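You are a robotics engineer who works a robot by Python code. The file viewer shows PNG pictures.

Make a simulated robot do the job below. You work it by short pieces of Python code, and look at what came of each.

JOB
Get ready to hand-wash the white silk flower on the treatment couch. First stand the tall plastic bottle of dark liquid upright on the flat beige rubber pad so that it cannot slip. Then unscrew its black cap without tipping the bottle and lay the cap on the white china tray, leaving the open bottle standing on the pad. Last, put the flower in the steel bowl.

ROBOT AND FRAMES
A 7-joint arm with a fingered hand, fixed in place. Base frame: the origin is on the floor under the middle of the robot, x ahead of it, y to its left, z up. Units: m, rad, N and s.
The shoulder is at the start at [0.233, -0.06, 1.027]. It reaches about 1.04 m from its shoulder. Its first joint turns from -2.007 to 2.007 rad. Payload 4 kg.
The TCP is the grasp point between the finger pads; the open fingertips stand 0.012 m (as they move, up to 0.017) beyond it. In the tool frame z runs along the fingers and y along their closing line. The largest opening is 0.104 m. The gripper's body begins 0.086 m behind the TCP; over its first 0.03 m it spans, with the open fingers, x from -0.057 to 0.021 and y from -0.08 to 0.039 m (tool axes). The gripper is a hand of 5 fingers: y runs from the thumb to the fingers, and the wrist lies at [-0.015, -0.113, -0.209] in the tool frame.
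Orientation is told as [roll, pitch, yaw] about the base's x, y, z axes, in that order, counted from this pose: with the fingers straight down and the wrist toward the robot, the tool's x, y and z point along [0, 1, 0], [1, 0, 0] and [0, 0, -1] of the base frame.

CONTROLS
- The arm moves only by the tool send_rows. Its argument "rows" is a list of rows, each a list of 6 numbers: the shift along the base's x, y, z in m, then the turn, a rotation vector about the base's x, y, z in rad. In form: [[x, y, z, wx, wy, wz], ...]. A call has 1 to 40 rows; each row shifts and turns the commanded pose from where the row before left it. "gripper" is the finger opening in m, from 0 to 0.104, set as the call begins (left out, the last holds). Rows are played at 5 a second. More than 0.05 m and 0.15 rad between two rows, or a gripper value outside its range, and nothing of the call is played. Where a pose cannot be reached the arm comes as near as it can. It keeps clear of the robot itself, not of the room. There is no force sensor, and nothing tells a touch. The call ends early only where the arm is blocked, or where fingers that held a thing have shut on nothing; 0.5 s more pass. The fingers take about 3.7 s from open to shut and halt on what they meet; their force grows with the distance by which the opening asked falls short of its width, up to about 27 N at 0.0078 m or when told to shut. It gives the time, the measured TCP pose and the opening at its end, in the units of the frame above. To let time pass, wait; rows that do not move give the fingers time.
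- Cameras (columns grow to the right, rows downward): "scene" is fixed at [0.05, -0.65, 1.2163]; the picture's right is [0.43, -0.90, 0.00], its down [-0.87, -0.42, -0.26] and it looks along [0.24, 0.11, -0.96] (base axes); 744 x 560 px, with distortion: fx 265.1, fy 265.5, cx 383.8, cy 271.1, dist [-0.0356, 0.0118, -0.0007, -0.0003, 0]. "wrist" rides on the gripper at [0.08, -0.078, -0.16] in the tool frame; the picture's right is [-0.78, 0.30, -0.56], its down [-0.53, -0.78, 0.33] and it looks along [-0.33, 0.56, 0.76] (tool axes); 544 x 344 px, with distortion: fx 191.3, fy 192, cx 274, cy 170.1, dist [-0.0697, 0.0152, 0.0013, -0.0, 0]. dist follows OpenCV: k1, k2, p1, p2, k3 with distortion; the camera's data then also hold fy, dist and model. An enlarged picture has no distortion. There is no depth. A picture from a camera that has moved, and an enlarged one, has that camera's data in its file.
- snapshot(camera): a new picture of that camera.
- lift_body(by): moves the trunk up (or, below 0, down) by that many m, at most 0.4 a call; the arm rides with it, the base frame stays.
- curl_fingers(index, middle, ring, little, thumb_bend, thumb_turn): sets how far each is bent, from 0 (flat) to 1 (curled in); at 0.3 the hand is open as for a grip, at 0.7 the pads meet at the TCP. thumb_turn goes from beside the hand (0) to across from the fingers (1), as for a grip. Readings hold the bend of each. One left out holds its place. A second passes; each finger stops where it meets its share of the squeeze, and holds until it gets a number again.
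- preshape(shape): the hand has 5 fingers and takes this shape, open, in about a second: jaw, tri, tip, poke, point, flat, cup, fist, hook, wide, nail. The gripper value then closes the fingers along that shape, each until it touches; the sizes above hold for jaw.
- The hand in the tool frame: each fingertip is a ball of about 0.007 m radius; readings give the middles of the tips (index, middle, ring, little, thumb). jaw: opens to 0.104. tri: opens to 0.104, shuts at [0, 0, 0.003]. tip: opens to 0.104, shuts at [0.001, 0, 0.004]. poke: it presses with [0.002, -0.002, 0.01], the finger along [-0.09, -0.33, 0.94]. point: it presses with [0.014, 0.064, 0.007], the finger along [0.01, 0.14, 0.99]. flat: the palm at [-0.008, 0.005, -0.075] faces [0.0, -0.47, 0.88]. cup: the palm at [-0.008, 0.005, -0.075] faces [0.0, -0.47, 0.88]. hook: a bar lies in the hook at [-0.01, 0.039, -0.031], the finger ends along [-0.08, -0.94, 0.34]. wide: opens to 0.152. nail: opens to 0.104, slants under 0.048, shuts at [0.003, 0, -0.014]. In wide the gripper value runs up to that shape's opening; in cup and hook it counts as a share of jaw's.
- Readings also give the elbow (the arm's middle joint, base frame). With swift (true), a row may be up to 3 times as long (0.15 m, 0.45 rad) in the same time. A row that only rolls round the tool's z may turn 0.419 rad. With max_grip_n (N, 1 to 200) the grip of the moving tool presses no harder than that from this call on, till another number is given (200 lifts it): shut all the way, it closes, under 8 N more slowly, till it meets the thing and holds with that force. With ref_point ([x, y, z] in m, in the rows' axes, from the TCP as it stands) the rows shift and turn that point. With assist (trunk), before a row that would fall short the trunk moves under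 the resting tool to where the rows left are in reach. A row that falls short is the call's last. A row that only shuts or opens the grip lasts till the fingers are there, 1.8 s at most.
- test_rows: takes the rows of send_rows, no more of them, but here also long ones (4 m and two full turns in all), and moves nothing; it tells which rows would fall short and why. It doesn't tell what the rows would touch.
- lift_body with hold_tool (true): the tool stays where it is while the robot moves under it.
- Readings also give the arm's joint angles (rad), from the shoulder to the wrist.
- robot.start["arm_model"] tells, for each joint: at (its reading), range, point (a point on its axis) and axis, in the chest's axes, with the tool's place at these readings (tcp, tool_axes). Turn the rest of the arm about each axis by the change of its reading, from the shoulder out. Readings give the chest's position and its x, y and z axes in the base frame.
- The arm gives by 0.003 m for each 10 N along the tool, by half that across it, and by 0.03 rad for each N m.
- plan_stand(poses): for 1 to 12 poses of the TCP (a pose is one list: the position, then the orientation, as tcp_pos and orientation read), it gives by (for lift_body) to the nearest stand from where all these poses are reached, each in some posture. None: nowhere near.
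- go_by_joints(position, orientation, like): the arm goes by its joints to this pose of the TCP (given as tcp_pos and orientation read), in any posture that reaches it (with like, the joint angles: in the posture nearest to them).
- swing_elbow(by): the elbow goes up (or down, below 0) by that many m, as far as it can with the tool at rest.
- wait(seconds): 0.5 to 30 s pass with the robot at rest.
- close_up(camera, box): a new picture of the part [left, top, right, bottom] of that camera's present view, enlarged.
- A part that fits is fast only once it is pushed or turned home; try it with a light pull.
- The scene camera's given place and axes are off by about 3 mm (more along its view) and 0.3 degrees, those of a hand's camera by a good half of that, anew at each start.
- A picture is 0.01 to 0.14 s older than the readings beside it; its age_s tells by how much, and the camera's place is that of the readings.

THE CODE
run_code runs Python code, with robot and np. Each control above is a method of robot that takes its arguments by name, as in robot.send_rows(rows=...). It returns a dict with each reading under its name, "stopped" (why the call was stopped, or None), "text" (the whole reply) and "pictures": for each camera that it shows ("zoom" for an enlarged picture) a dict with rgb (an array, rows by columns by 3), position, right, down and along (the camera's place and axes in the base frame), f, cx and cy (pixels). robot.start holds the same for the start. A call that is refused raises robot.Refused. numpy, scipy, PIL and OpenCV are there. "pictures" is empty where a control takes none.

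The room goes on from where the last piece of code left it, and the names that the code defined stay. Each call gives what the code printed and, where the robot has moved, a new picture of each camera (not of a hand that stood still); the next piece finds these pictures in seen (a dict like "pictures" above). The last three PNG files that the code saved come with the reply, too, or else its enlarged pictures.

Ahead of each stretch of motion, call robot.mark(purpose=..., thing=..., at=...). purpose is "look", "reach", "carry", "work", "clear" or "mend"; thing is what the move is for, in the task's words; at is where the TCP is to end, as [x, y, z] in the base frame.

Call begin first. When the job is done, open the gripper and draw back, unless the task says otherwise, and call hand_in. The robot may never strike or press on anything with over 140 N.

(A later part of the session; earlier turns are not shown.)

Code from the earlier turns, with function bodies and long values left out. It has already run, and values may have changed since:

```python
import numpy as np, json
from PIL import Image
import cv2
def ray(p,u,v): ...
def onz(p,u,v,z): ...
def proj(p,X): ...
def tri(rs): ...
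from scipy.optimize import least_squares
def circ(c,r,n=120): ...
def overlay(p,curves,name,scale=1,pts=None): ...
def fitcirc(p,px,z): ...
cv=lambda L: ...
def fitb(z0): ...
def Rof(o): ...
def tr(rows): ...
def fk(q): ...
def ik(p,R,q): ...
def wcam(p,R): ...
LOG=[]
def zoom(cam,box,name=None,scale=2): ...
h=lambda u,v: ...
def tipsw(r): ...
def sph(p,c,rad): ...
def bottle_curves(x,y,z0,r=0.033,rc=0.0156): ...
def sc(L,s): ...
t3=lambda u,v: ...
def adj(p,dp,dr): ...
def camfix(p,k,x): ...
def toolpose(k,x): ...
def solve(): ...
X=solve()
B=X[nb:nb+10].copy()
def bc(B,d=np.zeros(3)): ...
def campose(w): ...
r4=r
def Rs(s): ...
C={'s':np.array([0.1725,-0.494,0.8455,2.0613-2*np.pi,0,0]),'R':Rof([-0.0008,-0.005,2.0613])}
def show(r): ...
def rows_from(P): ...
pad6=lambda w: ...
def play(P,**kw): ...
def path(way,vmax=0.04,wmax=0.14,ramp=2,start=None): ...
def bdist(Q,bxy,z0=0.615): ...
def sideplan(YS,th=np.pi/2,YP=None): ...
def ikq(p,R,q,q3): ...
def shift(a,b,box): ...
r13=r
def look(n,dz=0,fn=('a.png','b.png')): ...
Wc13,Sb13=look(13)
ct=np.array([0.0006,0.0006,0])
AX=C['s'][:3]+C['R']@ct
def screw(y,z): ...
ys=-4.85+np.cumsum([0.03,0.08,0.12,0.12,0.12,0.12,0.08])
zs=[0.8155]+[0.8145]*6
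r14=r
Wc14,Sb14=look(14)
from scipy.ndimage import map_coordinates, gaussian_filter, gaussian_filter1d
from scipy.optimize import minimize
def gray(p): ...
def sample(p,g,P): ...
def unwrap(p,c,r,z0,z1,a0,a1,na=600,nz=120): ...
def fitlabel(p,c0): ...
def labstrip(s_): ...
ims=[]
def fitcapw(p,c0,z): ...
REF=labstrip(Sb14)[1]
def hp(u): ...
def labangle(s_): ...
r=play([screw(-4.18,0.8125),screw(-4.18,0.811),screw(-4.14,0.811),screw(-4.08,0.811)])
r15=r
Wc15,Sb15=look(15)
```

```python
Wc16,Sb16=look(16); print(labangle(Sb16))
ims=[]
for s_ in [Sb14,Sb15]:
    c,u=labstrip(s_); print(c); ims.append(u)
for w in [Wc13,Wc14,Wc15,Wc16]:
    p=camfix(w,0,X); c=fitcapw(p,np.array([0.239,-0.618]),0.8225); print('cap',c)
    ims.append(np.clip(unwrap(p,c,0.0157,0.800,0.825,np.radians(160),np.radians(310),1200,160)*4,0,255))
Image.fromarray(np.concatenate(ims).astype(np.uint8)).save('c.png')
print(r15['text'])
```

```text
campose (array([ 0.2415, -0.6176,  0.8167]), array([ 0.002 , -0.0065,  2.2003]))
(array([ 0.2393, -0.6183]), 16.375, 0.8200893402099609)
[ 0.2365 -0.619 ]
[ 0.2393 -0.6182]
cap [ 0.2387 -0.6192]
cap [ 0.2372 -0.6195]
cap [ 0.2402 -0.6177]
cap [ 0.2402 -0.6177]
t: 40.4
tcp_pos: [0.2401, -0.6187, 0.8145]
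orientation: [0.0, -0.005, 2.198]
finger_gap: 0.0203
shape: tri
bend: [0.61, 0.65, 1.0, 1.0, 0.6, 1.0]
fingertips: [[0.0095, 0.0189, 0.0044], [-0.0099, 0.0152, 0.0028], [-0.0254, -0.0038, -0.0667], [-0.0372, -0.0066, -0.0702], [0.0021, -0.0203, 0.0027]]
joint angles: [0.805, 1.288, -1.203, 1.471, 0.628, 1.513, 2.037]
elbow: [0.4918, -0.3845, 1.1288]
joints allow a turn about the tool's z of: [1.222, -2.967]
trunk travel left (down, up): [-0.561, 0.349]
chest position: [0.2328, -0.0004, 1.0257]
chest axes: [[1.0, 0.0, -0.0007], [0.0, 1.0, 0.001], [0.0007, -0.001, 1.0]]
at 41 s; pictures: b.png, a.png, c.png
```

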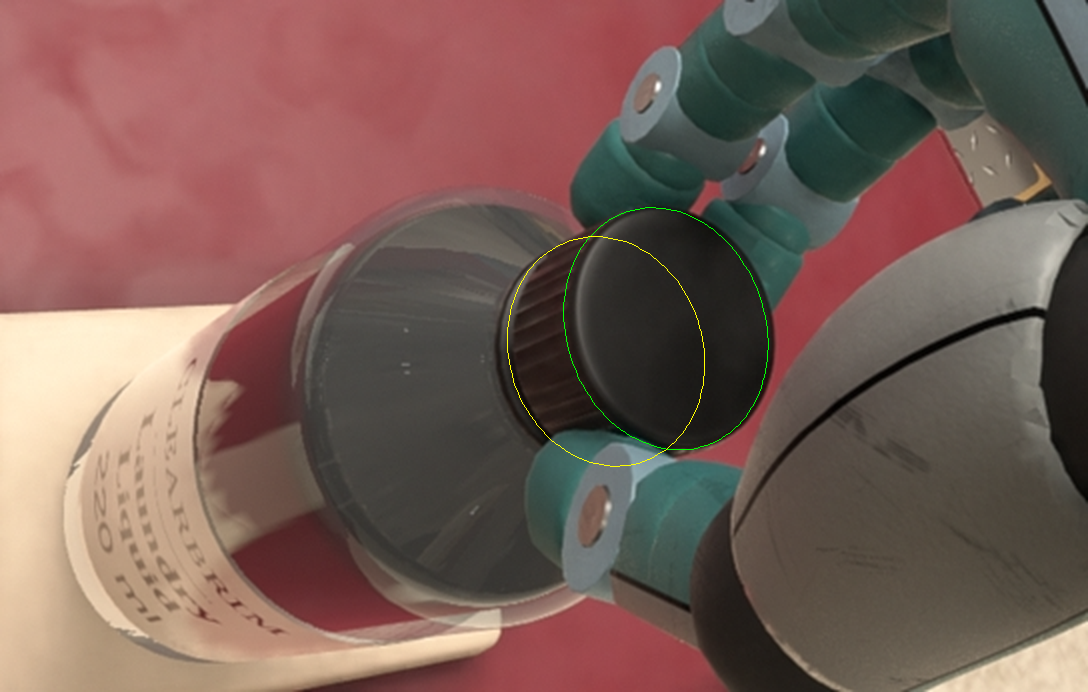

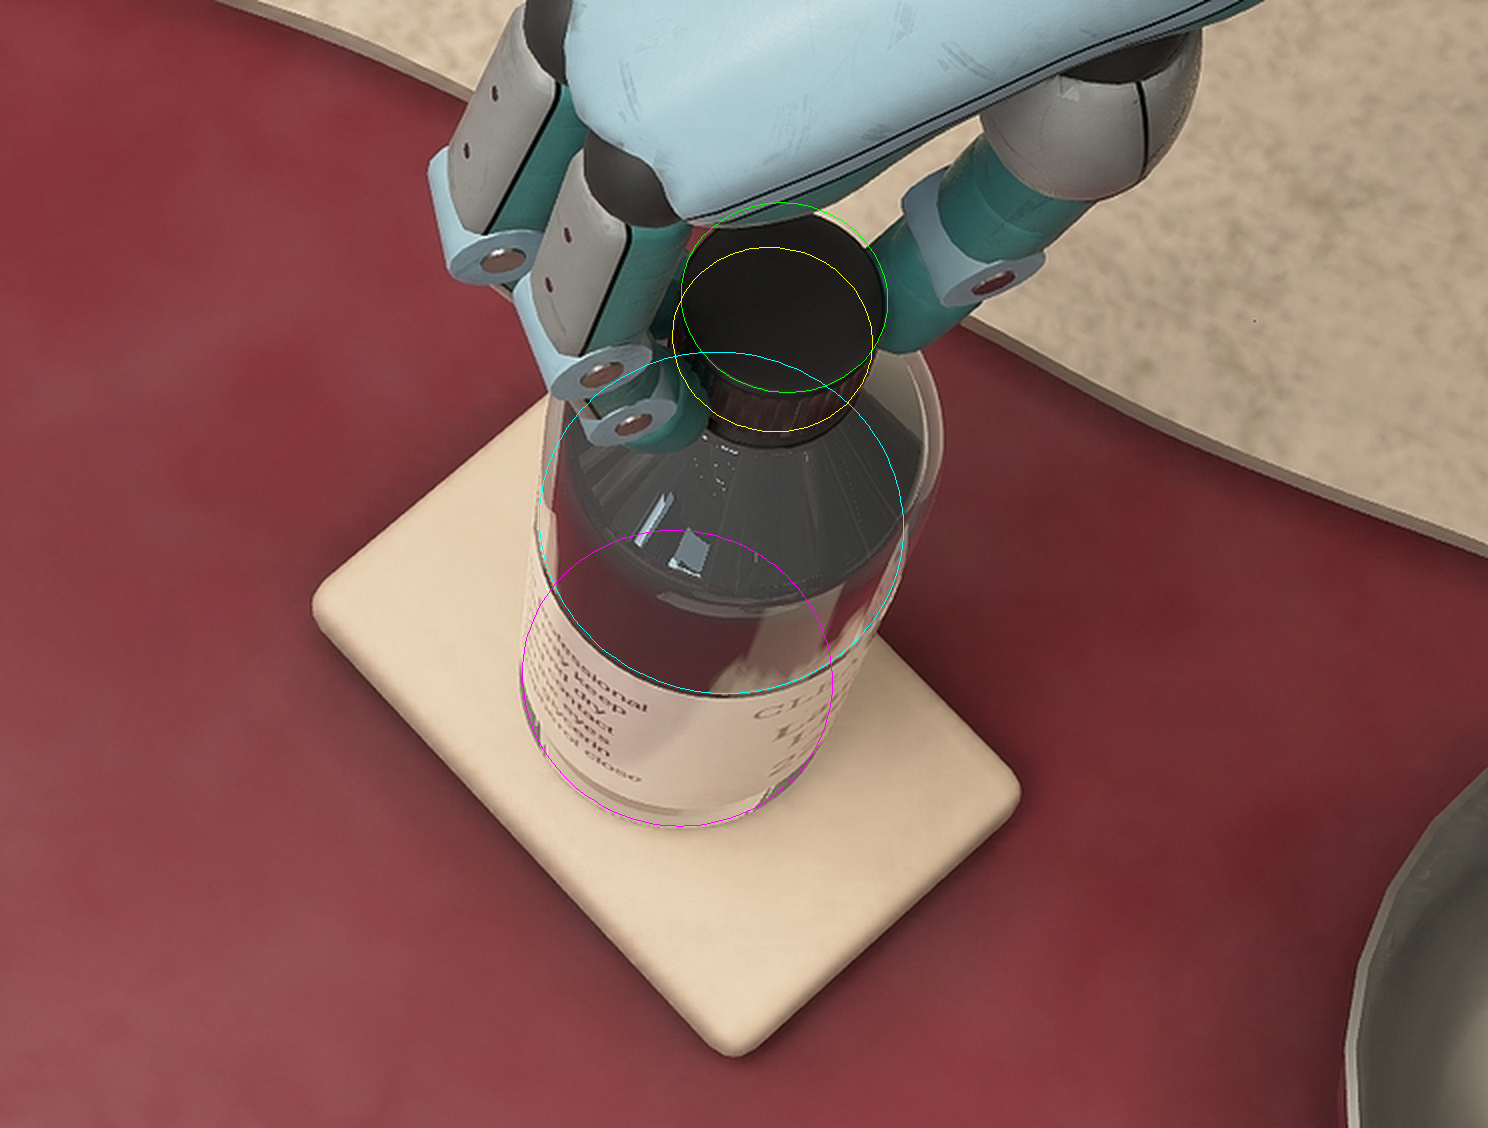

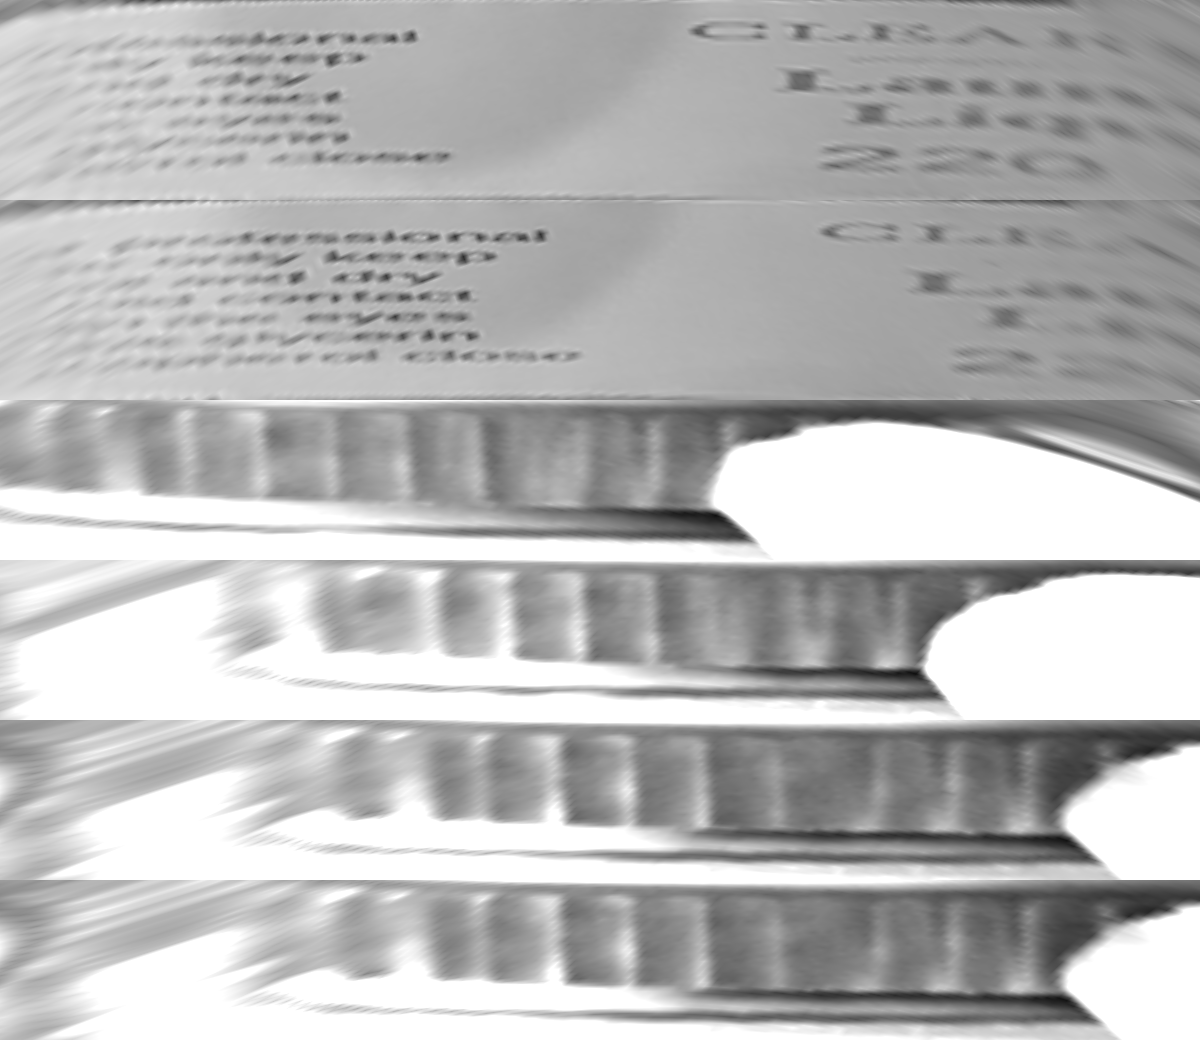

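```python
def quick():
    s_=zoom('scene',[345,195,479,300]); return s_
r=play([screw(-4.05,0.809),screw(-3.95,0.8085),screw(-3.85,0.8085)]); r17=r
sa=quick(); wa=zoom('wrist',[185,160,325,249])
r=robot.wait(seconds=0.8); show(r); r18=r
Wc18,Sb18=look(18); print(labangle(sa),labangle(Sb18))
ims=[]
for w in [Wc16,wa,Wc18]:
    p=camfix(w,0,X); c=fitcapw(p,np.array([0.239,-0.618]),0.8225); print('cap',c)
    ims.append(np.clip(unwrap(p,c,0.0157,0.800,0.825,np.radians(180),np.radians(330),1200,160)*4,0,255))
Image.fromarray(np.concatenate(ims).astype(np.uint8)).save('c.png')
```

```text
{'stopped': None, 't': 41.8, 'tcp_pos': [0.2396, -0.6176, 0.8154], 'orientation': [0.004, -0.003, 2.426], 'finger_gap': 0.0203, 'bend': [0.61, 0.64, 1.0, 1.0, 0.59, 1.0], 'joint angles': [0.742, 1.276, -1.213, 1.548, 0.592, 1.365, 1.862], 'elbow': [0.5091, -0.3606, 1.1381], 'chest position': [0.2327, -0.0002, 1.0259]}
tips [[0.0095, 0.0189, 0.0044], [-0.0096, 0.0157, 0.0038], [-0.0254, -0.0038, -0.0667], [-0.0372, -0.0066, -0.0702], [-0.0009, -0.0185, 0.0017]]
cmd [ 0.2417 -0.619   0.8085 -3.85    0.      0.    ] err [-0.0021  0.0014  0.0069] [-0.0011  0.0049 -0.0072]
{'stopped': None, 't': 42.6, 'tcp_pos': [0.2397, -0.6176, 0.8154], 'orientation': [0.005, -0.003, 2.426], 'finger_gap': 0.0203, 'bend': [0.61, 0.64, 1.0, 1.0, 0.59, 1.0], 'joint angles': [0.74, 1.278, -1.213, 1.55, 0.592, 1.363, 1.862], 'elbow': [0.5108, -0.3649, 1.1346], 'chest position': [0.2328, -0.0002, 1.0259]}
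tips [[0.0095, 0.0189, 0.0044], [-0.0096, 0.0157, 0.0038], [-0.0254, -0.0038, -0.0667], [-0.0372, -0.0066, -0.0702], [-0.001, -0.0199, 0.0022]]
cmd [ 0.2417 -0.619   0.8085 -3.85    0.      0.    ] err [-0.002   0.0014  0.0069] [-0.0018  0.0055 -0.0072]
campose (array([ 0.2391, -0.6184,  0.8146]), array([ 0.0063, -0.0002,  2.4232]))
(array([ 0.2385, -0.6177]), 24.875, 0.8012884855270386) (array([ 0.2387, -0.6175]), 25.375, 0.7618504762649536)
cap [ 0.2402 -0.6177]
cap [ 0.2399 -0.6189]
cap [ 0.2384 -0.6198]
at 43 s; pictures: scene, wrist, b.png, a.png, c.png
```

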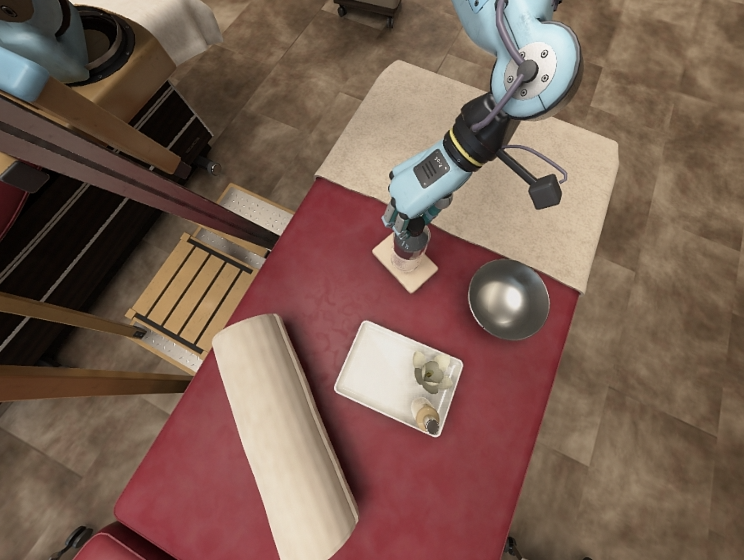

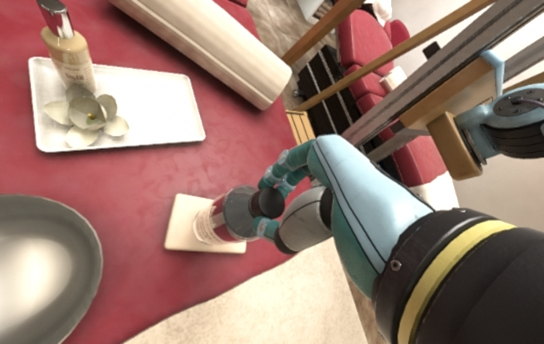

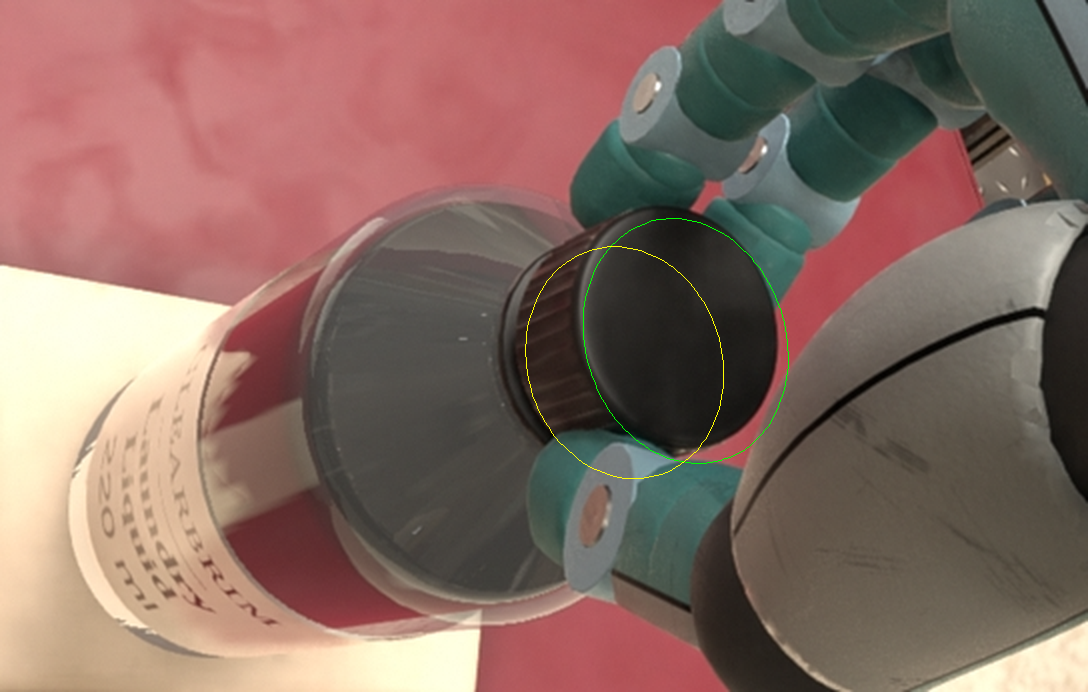

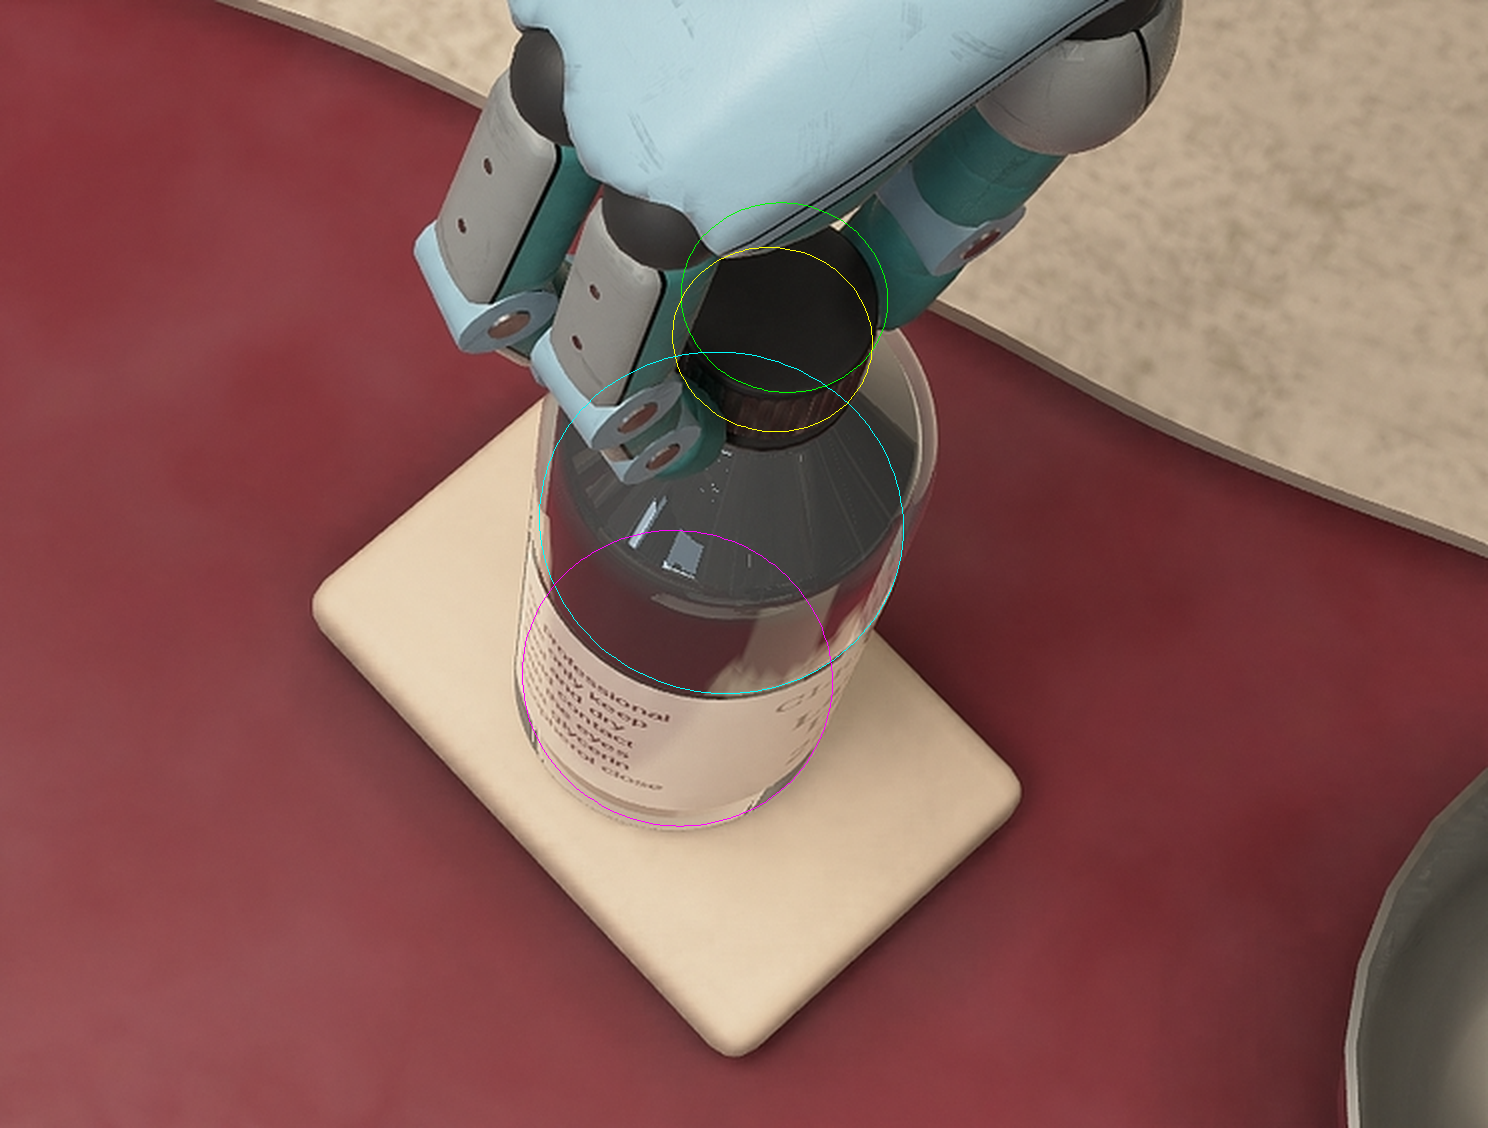

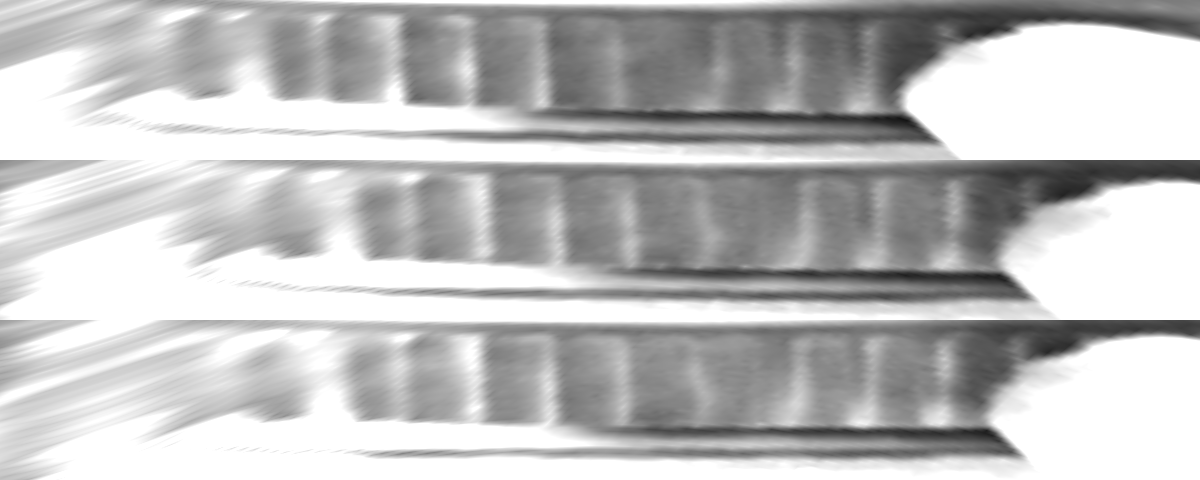

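```python
def fshift(a,b):
    # index DIP, middle DIP, thumb IP rivets in the enlarged wrist picture
    out=[]
    g=lambda z:cv2.resize(cv2.cvtColor(z['rgb'],cv2.COLOR_RGB2GRAY),None,fx=4,fy=4)
    for x0,y0,x1,y1 in [(308,22,345,78),(362,60,400,98),(280,225,322,295)]:
        m=cv2.matchTemplate(g(b)[max(0,y0-20)*4:(y1+20)*4,(x0-25)*4:(x1+25)*4],g(a)[y0*4:y1*4,x0*4:x1*4],cv2.TM_CCOEFF_NORMED); _,v,_,l=cv2.minMaxLoc(m); out.append((l[0]/4-25,l[1]/4-min(20,y0),round(v,2)))
    return out
r=play([screw(-3.85,0.812),screw(-3.85,0.8155),screw(-3.85,0.8165)]); 
w19=zoom('wrist',[185,160,325,249]); print(fshift(Wc18,w19))
r=play([C['s']]*3,gripper=0.0,max_grip_n=8); r20=r
Wc20,Sb20=look(20); print(labangle(Sb20),fshift(Wc18,Wc20))
```

```text
{'stopped': None, 't': 43.4, 'tcp_pos': [0.2405, -0.6201, 0.8153], 'orientation': [0.003, 0.0, 2.429], 'finger_gap': 0.0205, 'bend': [0.62, 0.63, 1.0, 1.0, 0.59, 1.0], 'joint angles': [0.74, 1.274, -1.213, 1.548, 0.59, 1.363, 1.857], 'elbow': [0.5098, -0.3663, 1.1389], 'chest position': [0.2329, -0.0006, 1.0257]}
tips [[0.0098, 0.0178, 0.0039], [-0.0105, 0.0157, 0.004], [-0.0254, -0.0038, -0.0667], [-0.0372, -0.0066, -0.0702], [-0.0037, -0.0194, 0.0026]]
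cmd [ 0.2417 -0.619   0.8165 -3.85    0.      0.    ] err [-0.0012 -0.0011 -0.0012] [-0.0023  0.002  -0.0042]
[(-5.0, 2.25, 0.95), (-2.0, -1.75, 0.96), (10.25, 6.0, 0.83)]
{'stopped': None, 't': 45.0, 'tcp_pos': [0.2432, -0.6189, 0.8146], 'orientation': [-0.001, 0.001, 2.436], 'finger_gap': 0.0238, 'bend': [0.62, 0.62, 1.0, 1.0, 0.59, 1.0], 'joint angles': [0.737, 1.272, -1.213, 1.552, 0.588, 1.361, 1.855], 'elbow': [0.5096, -0.3635, 1.134], 'chest position': [0.2329, -0.0006, 1.0258]}
tips [[0.0085, 0.0179, 0.0035], [-0.0074, 0.0168, 0.0042], [-0.0254, -0.0038, -0.0667], [-0.0372, -0.0066, -0.0702], [-0.0012, -0.0219, 0.0037]]
cmd [ 0.2417 -0.619   0.8165 -3.85    0.      0.    ] err [ 0.0015  0.0001 -0.0019] [ 0.0001 -0.0014  0.0028]
campose (array([ 0.2424, -0.6177,  0.8163]), array([ 0.0011, -0.0004,  2.4334]))
(array([ 0.242 , -0.6179]), 38.375, 0.6743477582931519) [(0.5, 2.5, 0.98), (-4.25, -4.75, 0.56), (-0.5, 9.75, 0.9)]
at 45 s; pictures: scene, wrist, b.png, a.png
```

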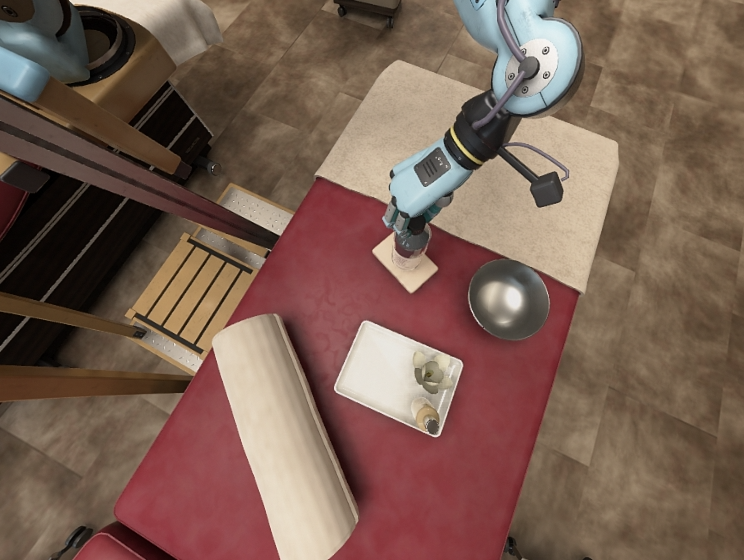

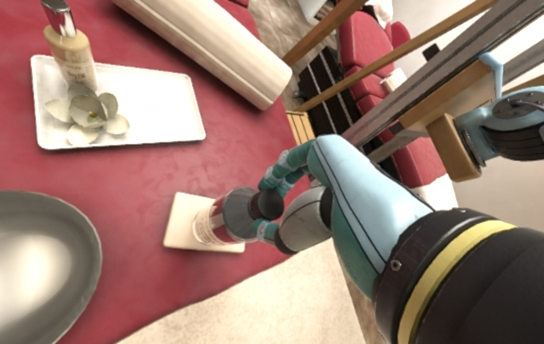

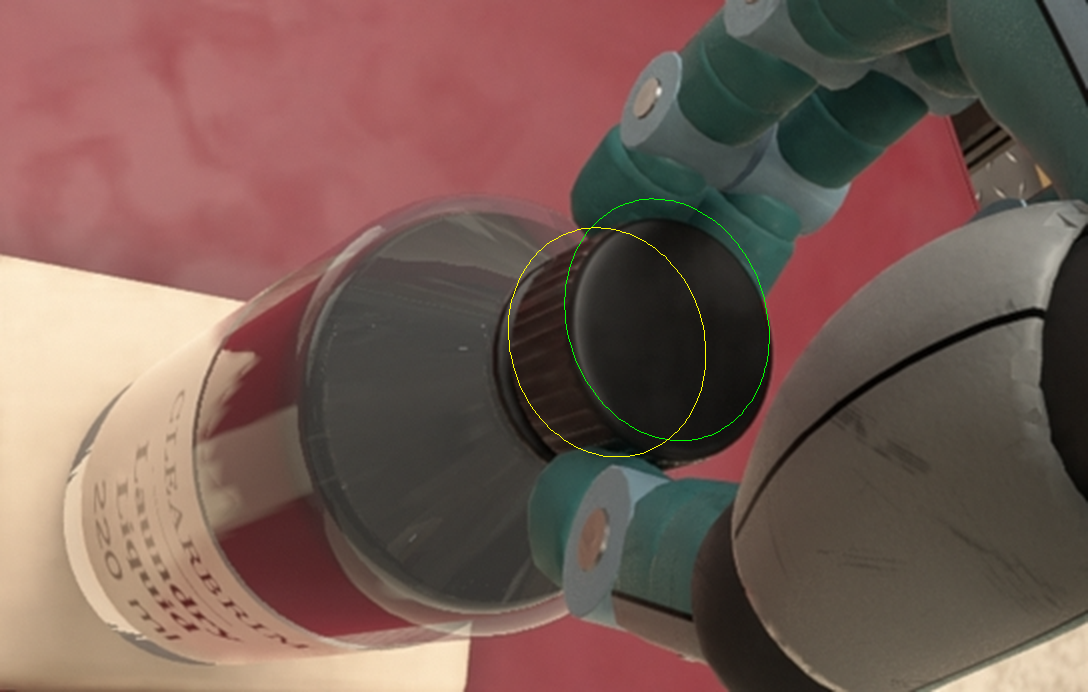

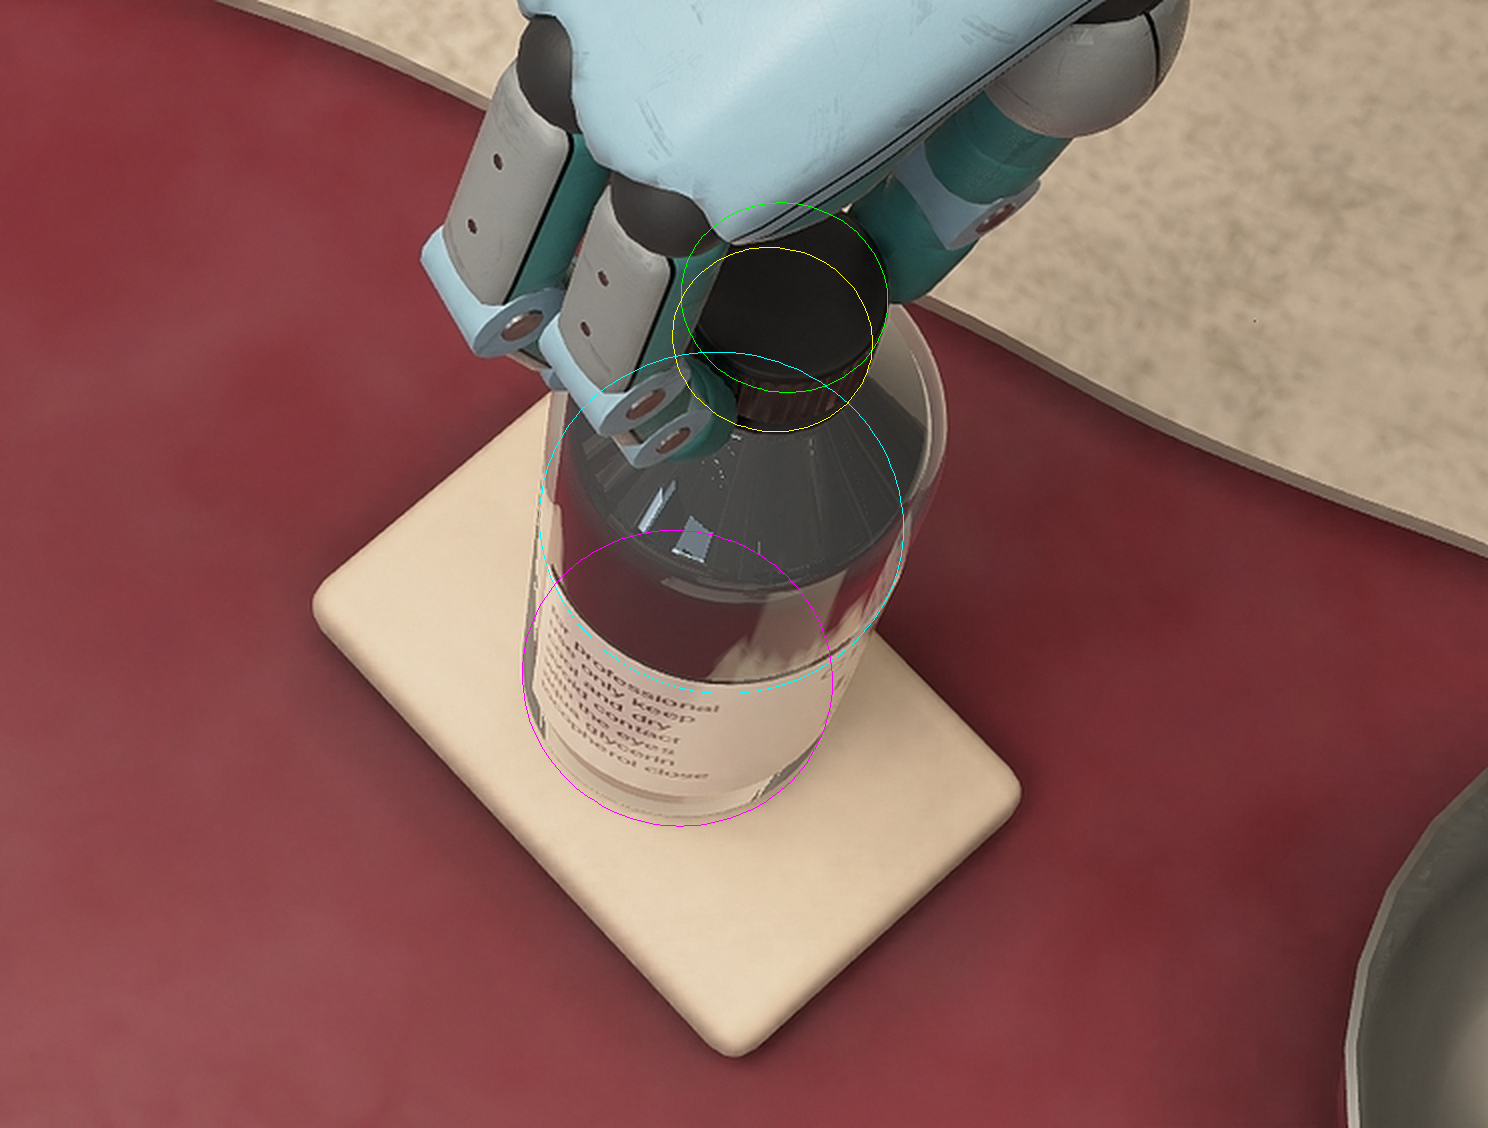

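```python
def effR(r):
    T=np.array(r['fingertips'])[[0,1,4],:2]
    s=least_squares(lambda a:np.linalg.norm(T-a[:2],axis=1)-a[2]-np.array([0.007,0.007,0.008]),[0,0,0.014]); return s.x
for rr in [r4,r13,r14,r15,r18,r20]: print(effR(rr))
WW={}
for F in [4,2]:
    r=play([C['s']]*2,gripper=0.0,max_grip_n=F); WW[F]=zoom('wrist',[185,160,325,249]); print(F,effR(r),fshift(Wc20,WW[F]))
im=np.concatenate([np.concatenate([Wc18['rgb'][:,200:480],Wc20['rgb'][:,200:480]],1),np.concatenate([WW[4]['rgb'][:,200:480],WW[2]['rgb'][:,200:480]],1)],0)
im=(255*(im/255.)**0.6).astype(np.uint8)
Image.fromarray(im).resize((im.shape[1]*2,im.shape[0]*2),Image.LANCZOS).save('a.png')
```

```text
[-0.0004 -0.0006  0.0127]
[0.001  0.0005 0.0122]
[0.0032 0.0003 0.0126]
[0.003  0.0003 0.0127]
[0.0028 0.0004 0.0127]
[ 0.0018 -0.001   0.0131]
{'stopped': None, 't': 46.2, 'tcp_pos': [0.2415, -0.6197, 0.816], 'orientation': [0.001, 0.001, 2.434], 'finger_gap': 0.0239, 'bend': [0.61, 0.62, 1.0, 1.0, 0.59, 1.0], 'joint angles': [0.738, 1.272, -1.213, 1.55, 0.588, 1.361, 1.855], 'elbow': [0.5108, -0.3623, 1.1413], 'chest position': [0.2329, -0.0006, 1.0258]}
tips [[0.0079, 0.0191, 0.0038], [-0.0091, 0.0176, 0.0043], [-0.0244, -0.0047, -0.0645], [-0.036, -0.0056, -0.0689], [-0.0007, -0.0226, 0.0027]]
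cmd [ 0.2417 -0.619   0.8165 -3.85    0.      0.    ] err [-0.0002 -0.0007 -0.0005] [-0.0014 -0.0001  0.0008]
4 [ 0.0011 -0.0007  0.014 ] [(1.5, -1.0, 0.98), (2.0, 3.0, 0.9), (-8.25, -1.25, 0.94)]
{'stopped': None, 't': 47.2, 'tcp_pos': [0.2415, -0.6196, 0.8158], 'orientation': [0.001, 0.001, 2.434], 'finger_gap': 0.0251, 'bend': [0.61, 0.63, 0.98, 0.99, 0.58, 1.0], 'joint angles': [0.738, 1.272, -1.213, 1.55, 0.588, 1.363, 1.855], 'elbow': [0.5113, -0.3641, 1.139], 'chest position': [0.2329, -0.0006, 1.0258]}
tips [[0.0086, 0.0187, 0.0034], [-0.0091, 0.0176, 0.0043], [-0.025, -0.0055, -0.0599], [-0.0372, -0.0069, -0.0664], [-0.0007, -0.0226, 0.0027]]
cmd [ 0.2417 -0.619   0.8165 -3.85    0.      0.    ] err [-0.0002 -0.0006 -0.0007] [-0.0014 -0.0001  0.0008]
2 [ 0.0009 -0.0008  0.0139] [(0.5, -1.5, 0.98), (3.0, 1.75, 0.71), (-9.0, 0.75, 0.92)]
at 47 s; pictures: scene, wrist, a.png
```

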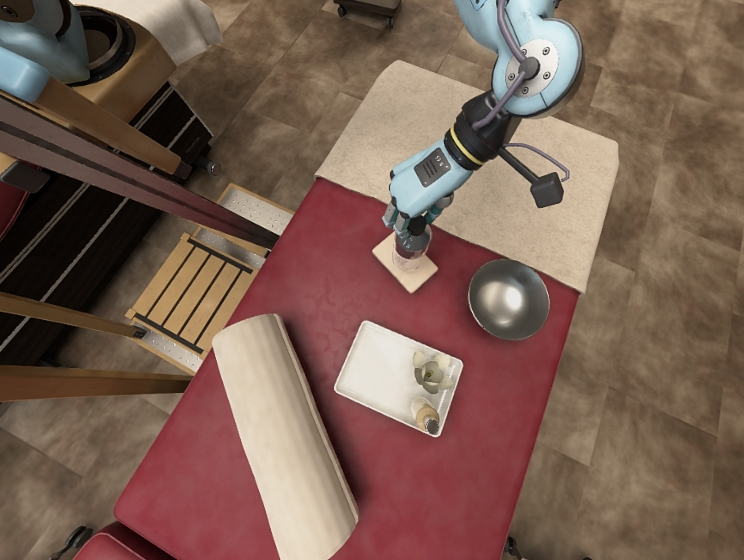

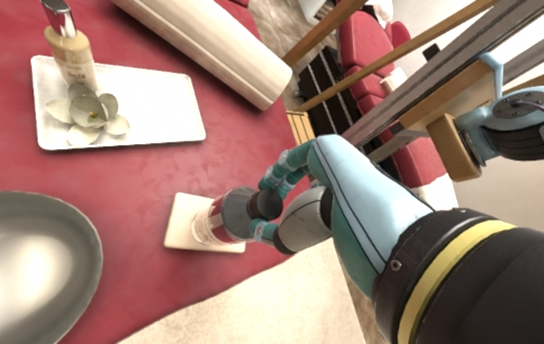

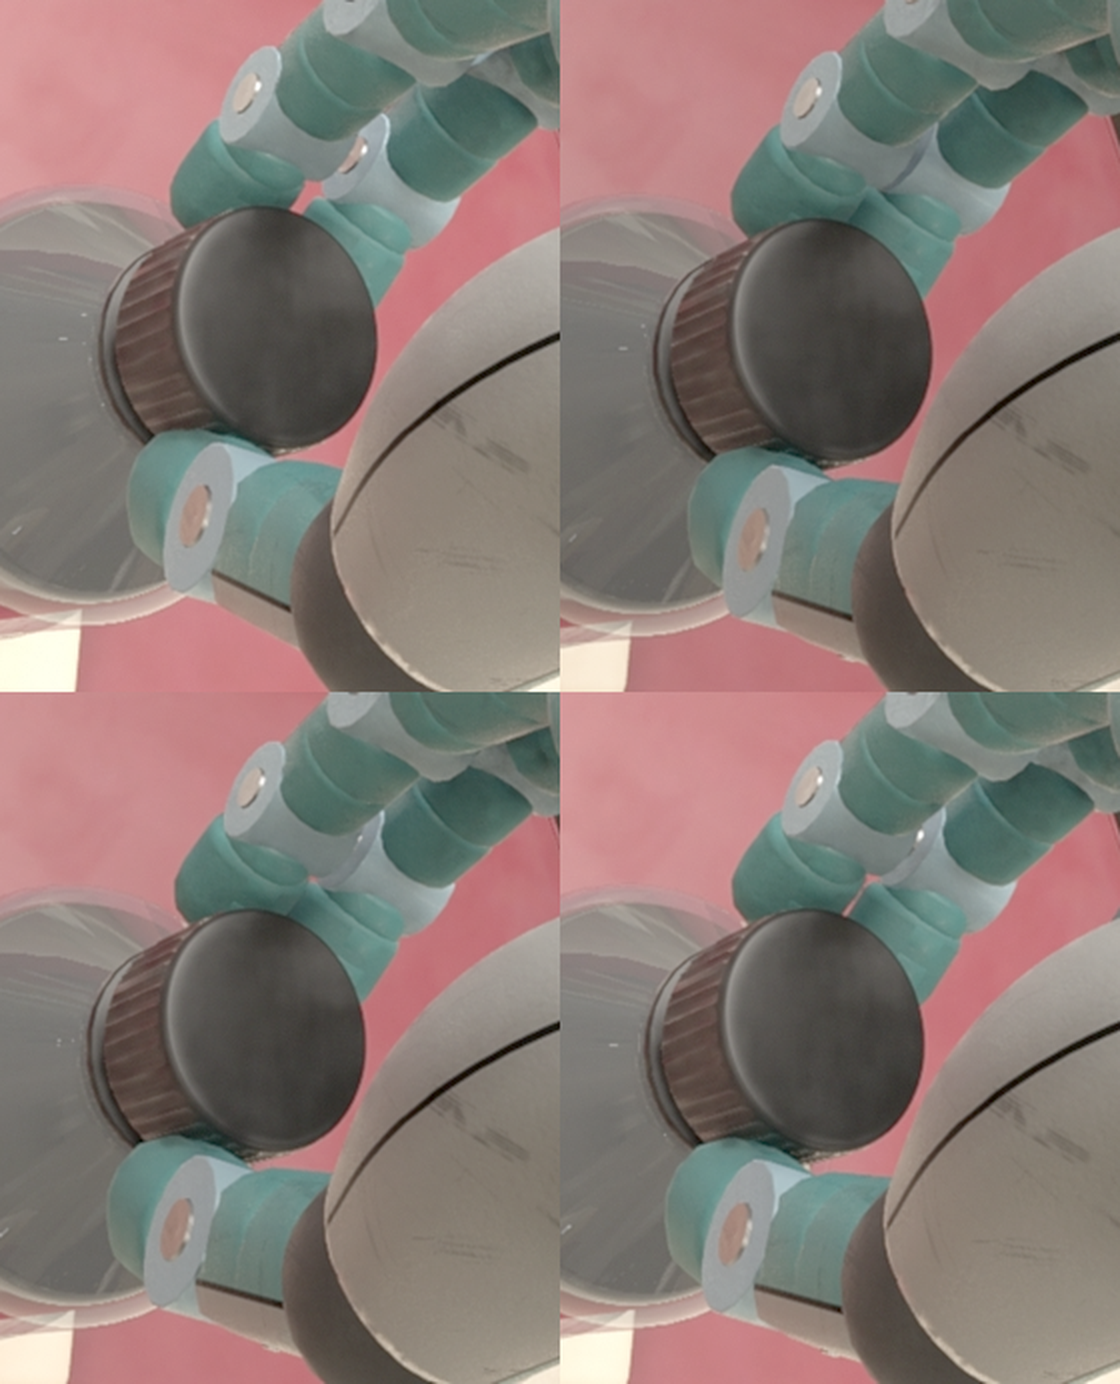

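```python
print(LOG[-1]['text'])
for n in [6,8,10,13,16]:
    print(n*0.4,tr([[0,0,0,0,0,0.4]]*n).split('\n')[0])
print(tr([[0,0,0,0,0,-1.0]]+[[0,0,0,0,0,0.4]]*18).split('\n')[0])
Wc22,Sb22=look(22); print(labangle(Sb22))
```

```text
t: 47.2
tcp_pos: [0.2415, -0.6196, 0.8158]
orientation: [0.001, 0.001, 2.434]
finger_gap: 0.0251
shape: tri
bend: [0.61, 0.63, 0.98, 0.99, 0.58, 1.0]
fingertips: [[0.0086, 0.0187, 0.0034], [-0.0091, 0.0176, 0.0043], [-0.025, -0.0055, -0.0599], [-0.0372, -0.0069, -0.0664], [-0.0007, -0.0226, 0.0027]]
joint angles: [0.738, 1.272, -1.213, 1.55, 0.588, 1.363, 1.855]
elbow: [0.5113, -0.3641, 1.139]
joints allow a turn about the tool's z of: [1.571, -2.618]
trunk travel left (down, up): [-0.561, 0.349]
chest position: [0.2329, -0.0006, 1.0258]
chest axes: [[1.0, 0.0, -0.0009], [0.0, 1.0, 0.0013], [0.0009, -0.0013, 1.0]]
2.4000000000000004 every row is in reach
3.2 every row is in reach
4.0 every row is in reach
5.2 every row is in reach
6.4 every row is in reach
every row is in reach
campose (array([ 0.2419, -0.6184,  0.8173]), array([0.0015, 0.0008, 2.4309]))
(array([ 0.2409, -0.6197]), 32.375, 0.6900608539581299)
at 47 s; pictures: scene, wrist, b.png, a.png
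```

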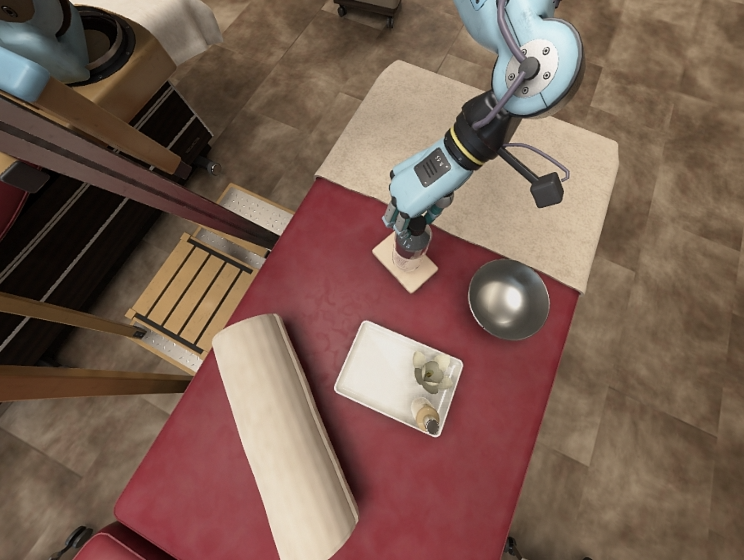

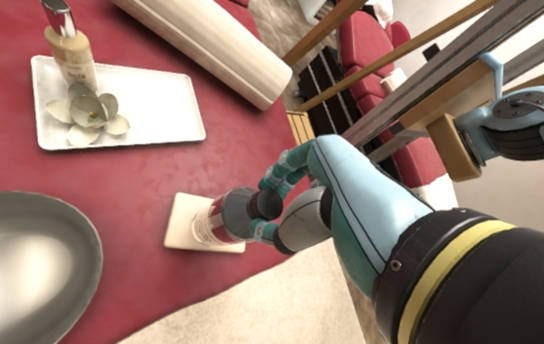

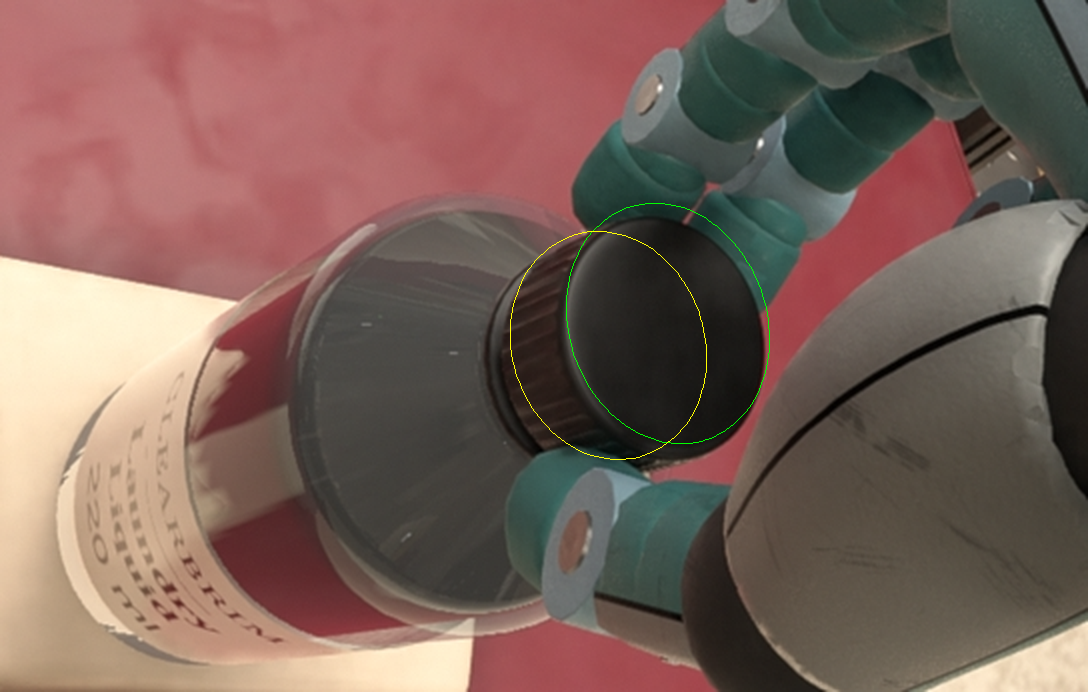

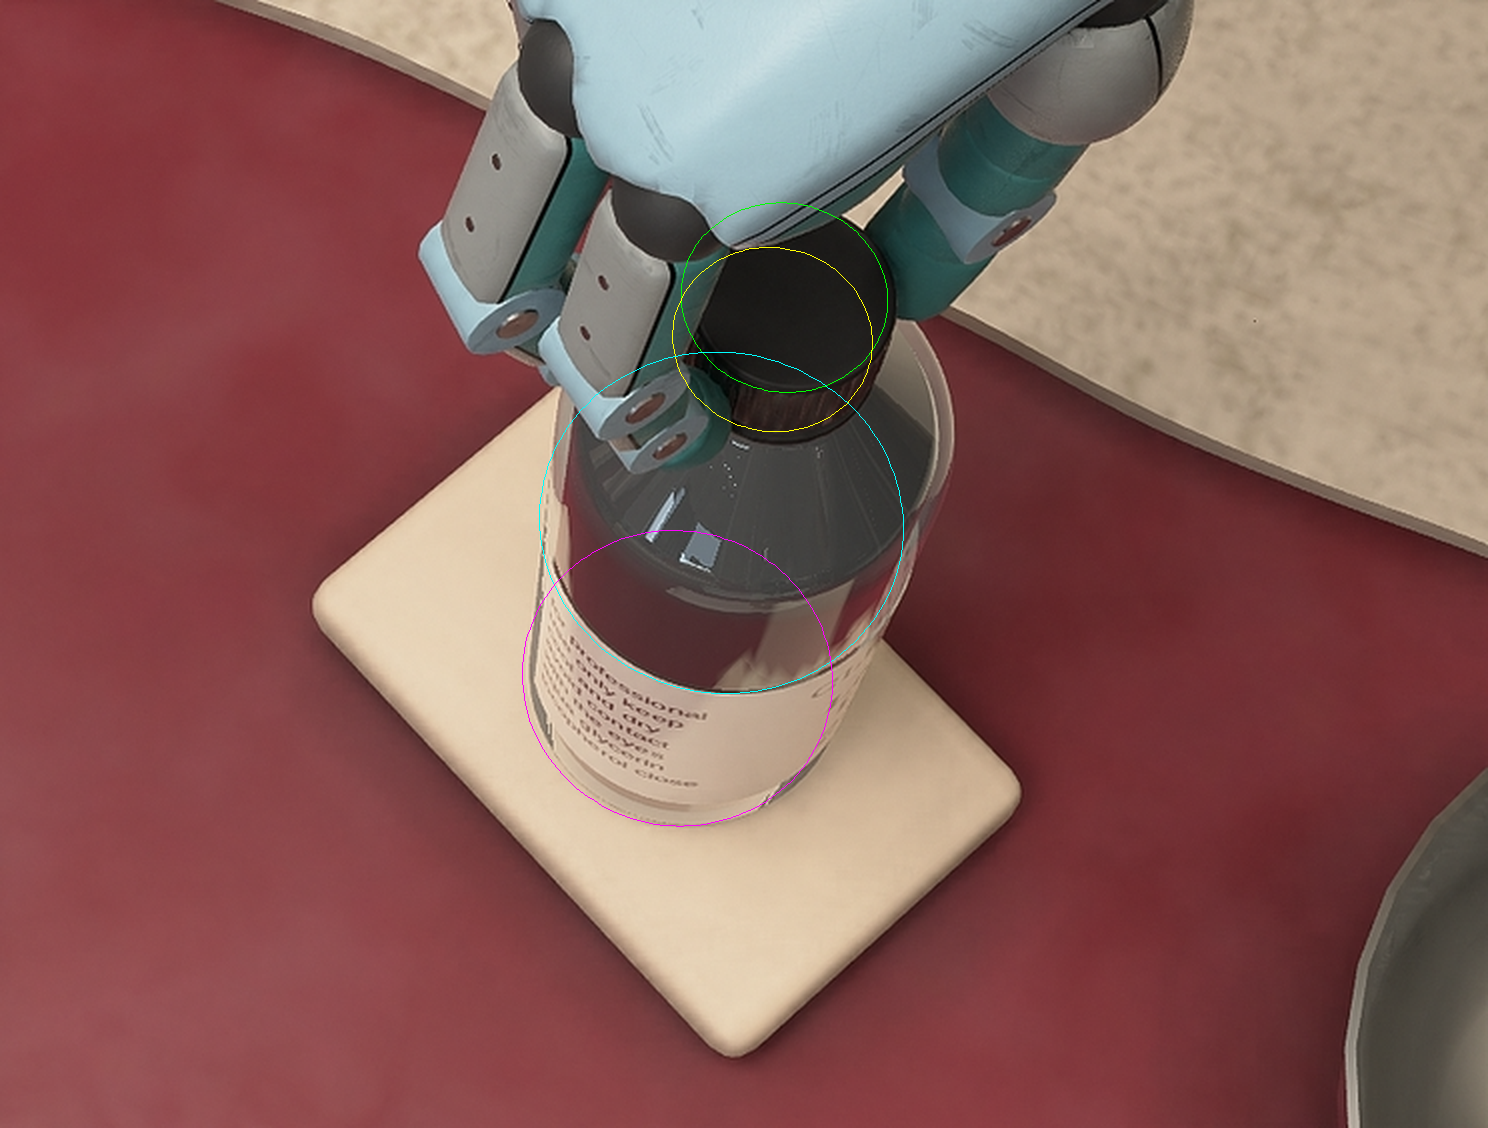

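```python
robot.mark(purpose='reach',thing='black cap (grip anew)',at=[0.241,-0.620,0.818])
s=C['s'].copy()
r=play([s,s]+list(path([[0.2418,-0.6208,0.8180,-4.85]],ramp=1)),gripper=0.044,max_grip_n=200); r23=r
Wc23,Sb23=look(23); print(labangle(Sb23))
p=camfix(Wc23,0,X); c=fitcapw(p,np.array([0.240,-0.619]),0.8225); print('cap',c,'in tool',Rof(campose(Wc23)[1]).T@(np.r_[c,0.8225]-campose(Wc23)[0]))
for w in [Wc13,Wc14,Wc15,Wc18,Wc22]:
    p=camfix(w,0,X); c=fitcapw(p,np.array([0.240,-0.619]),0.8225); print('cap',c,'in tool',Rof(campose(w)[1]).T@(np.r_[c,0.8225]-campose(w)[0]))
```

```text
{'stopped': None, 't': 50.8, 'tcp_pos': [0.2407, -0.6206, 0.8179], 'orientation': [0.006, -0.001, 1.435], 'finger_gap': 0.0433, 'bend': [0.53, 0.53, 0.95, 0.96, 0.53, 1.0], 'joint angles': [0.974, 1.311, -1.204, 1.356, 0.904, 1.847, 2.62], 'elbow': [0.4375, -0.4207, 1.1197], 'chest position': [0.233, -0.0007, 1.0252]}
tips [[0.0089, 0.029, 0.0028], [-0.0087, 0.0291, 0.005], [-0.0252, -0.0073, -0.055], [-0.0364, -0.0075, -0.0623], [-0.0004, -0.0299, 0.0033]]
cmd [ 0.2418 -0.6208  0.818  -4.85    0.      0.    ] err [-0.0011  0.0002 -0.0001] [0.0018 0.0058 0.0018]
campose (array([ 0.2411, -0.6193,  0.818 ]), array([ 0.0053, -0.0015,  1.4338]))
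(array([ 0.2411, -0.6199]), 32.25, 0.6919996738433838)
cap [ 0.2409 -0.6208] in tool [ 0.0001 -0.0015 -0.0045]
cap [ 0.2388 -0.6193] in tool [ 0.002  -0.0004 -0.0057]
cap [ 0.2373 -0.6193] in tool [ 0.004  -0.0002 -0.0063]
cap [ 0.2403 -0.6178] in tool [ 0.0011  0.0006 -0.0058]
cap [ 0.2382 -0.6196] in tool [ 0.0015 -0.0001 -0.0079]
cap [ 0.2418 -0.6205] in tool [ 0.0017 -0.0013 -0.0052]
at 51 s; pictures: scene, wrist, b.png, a.png
```

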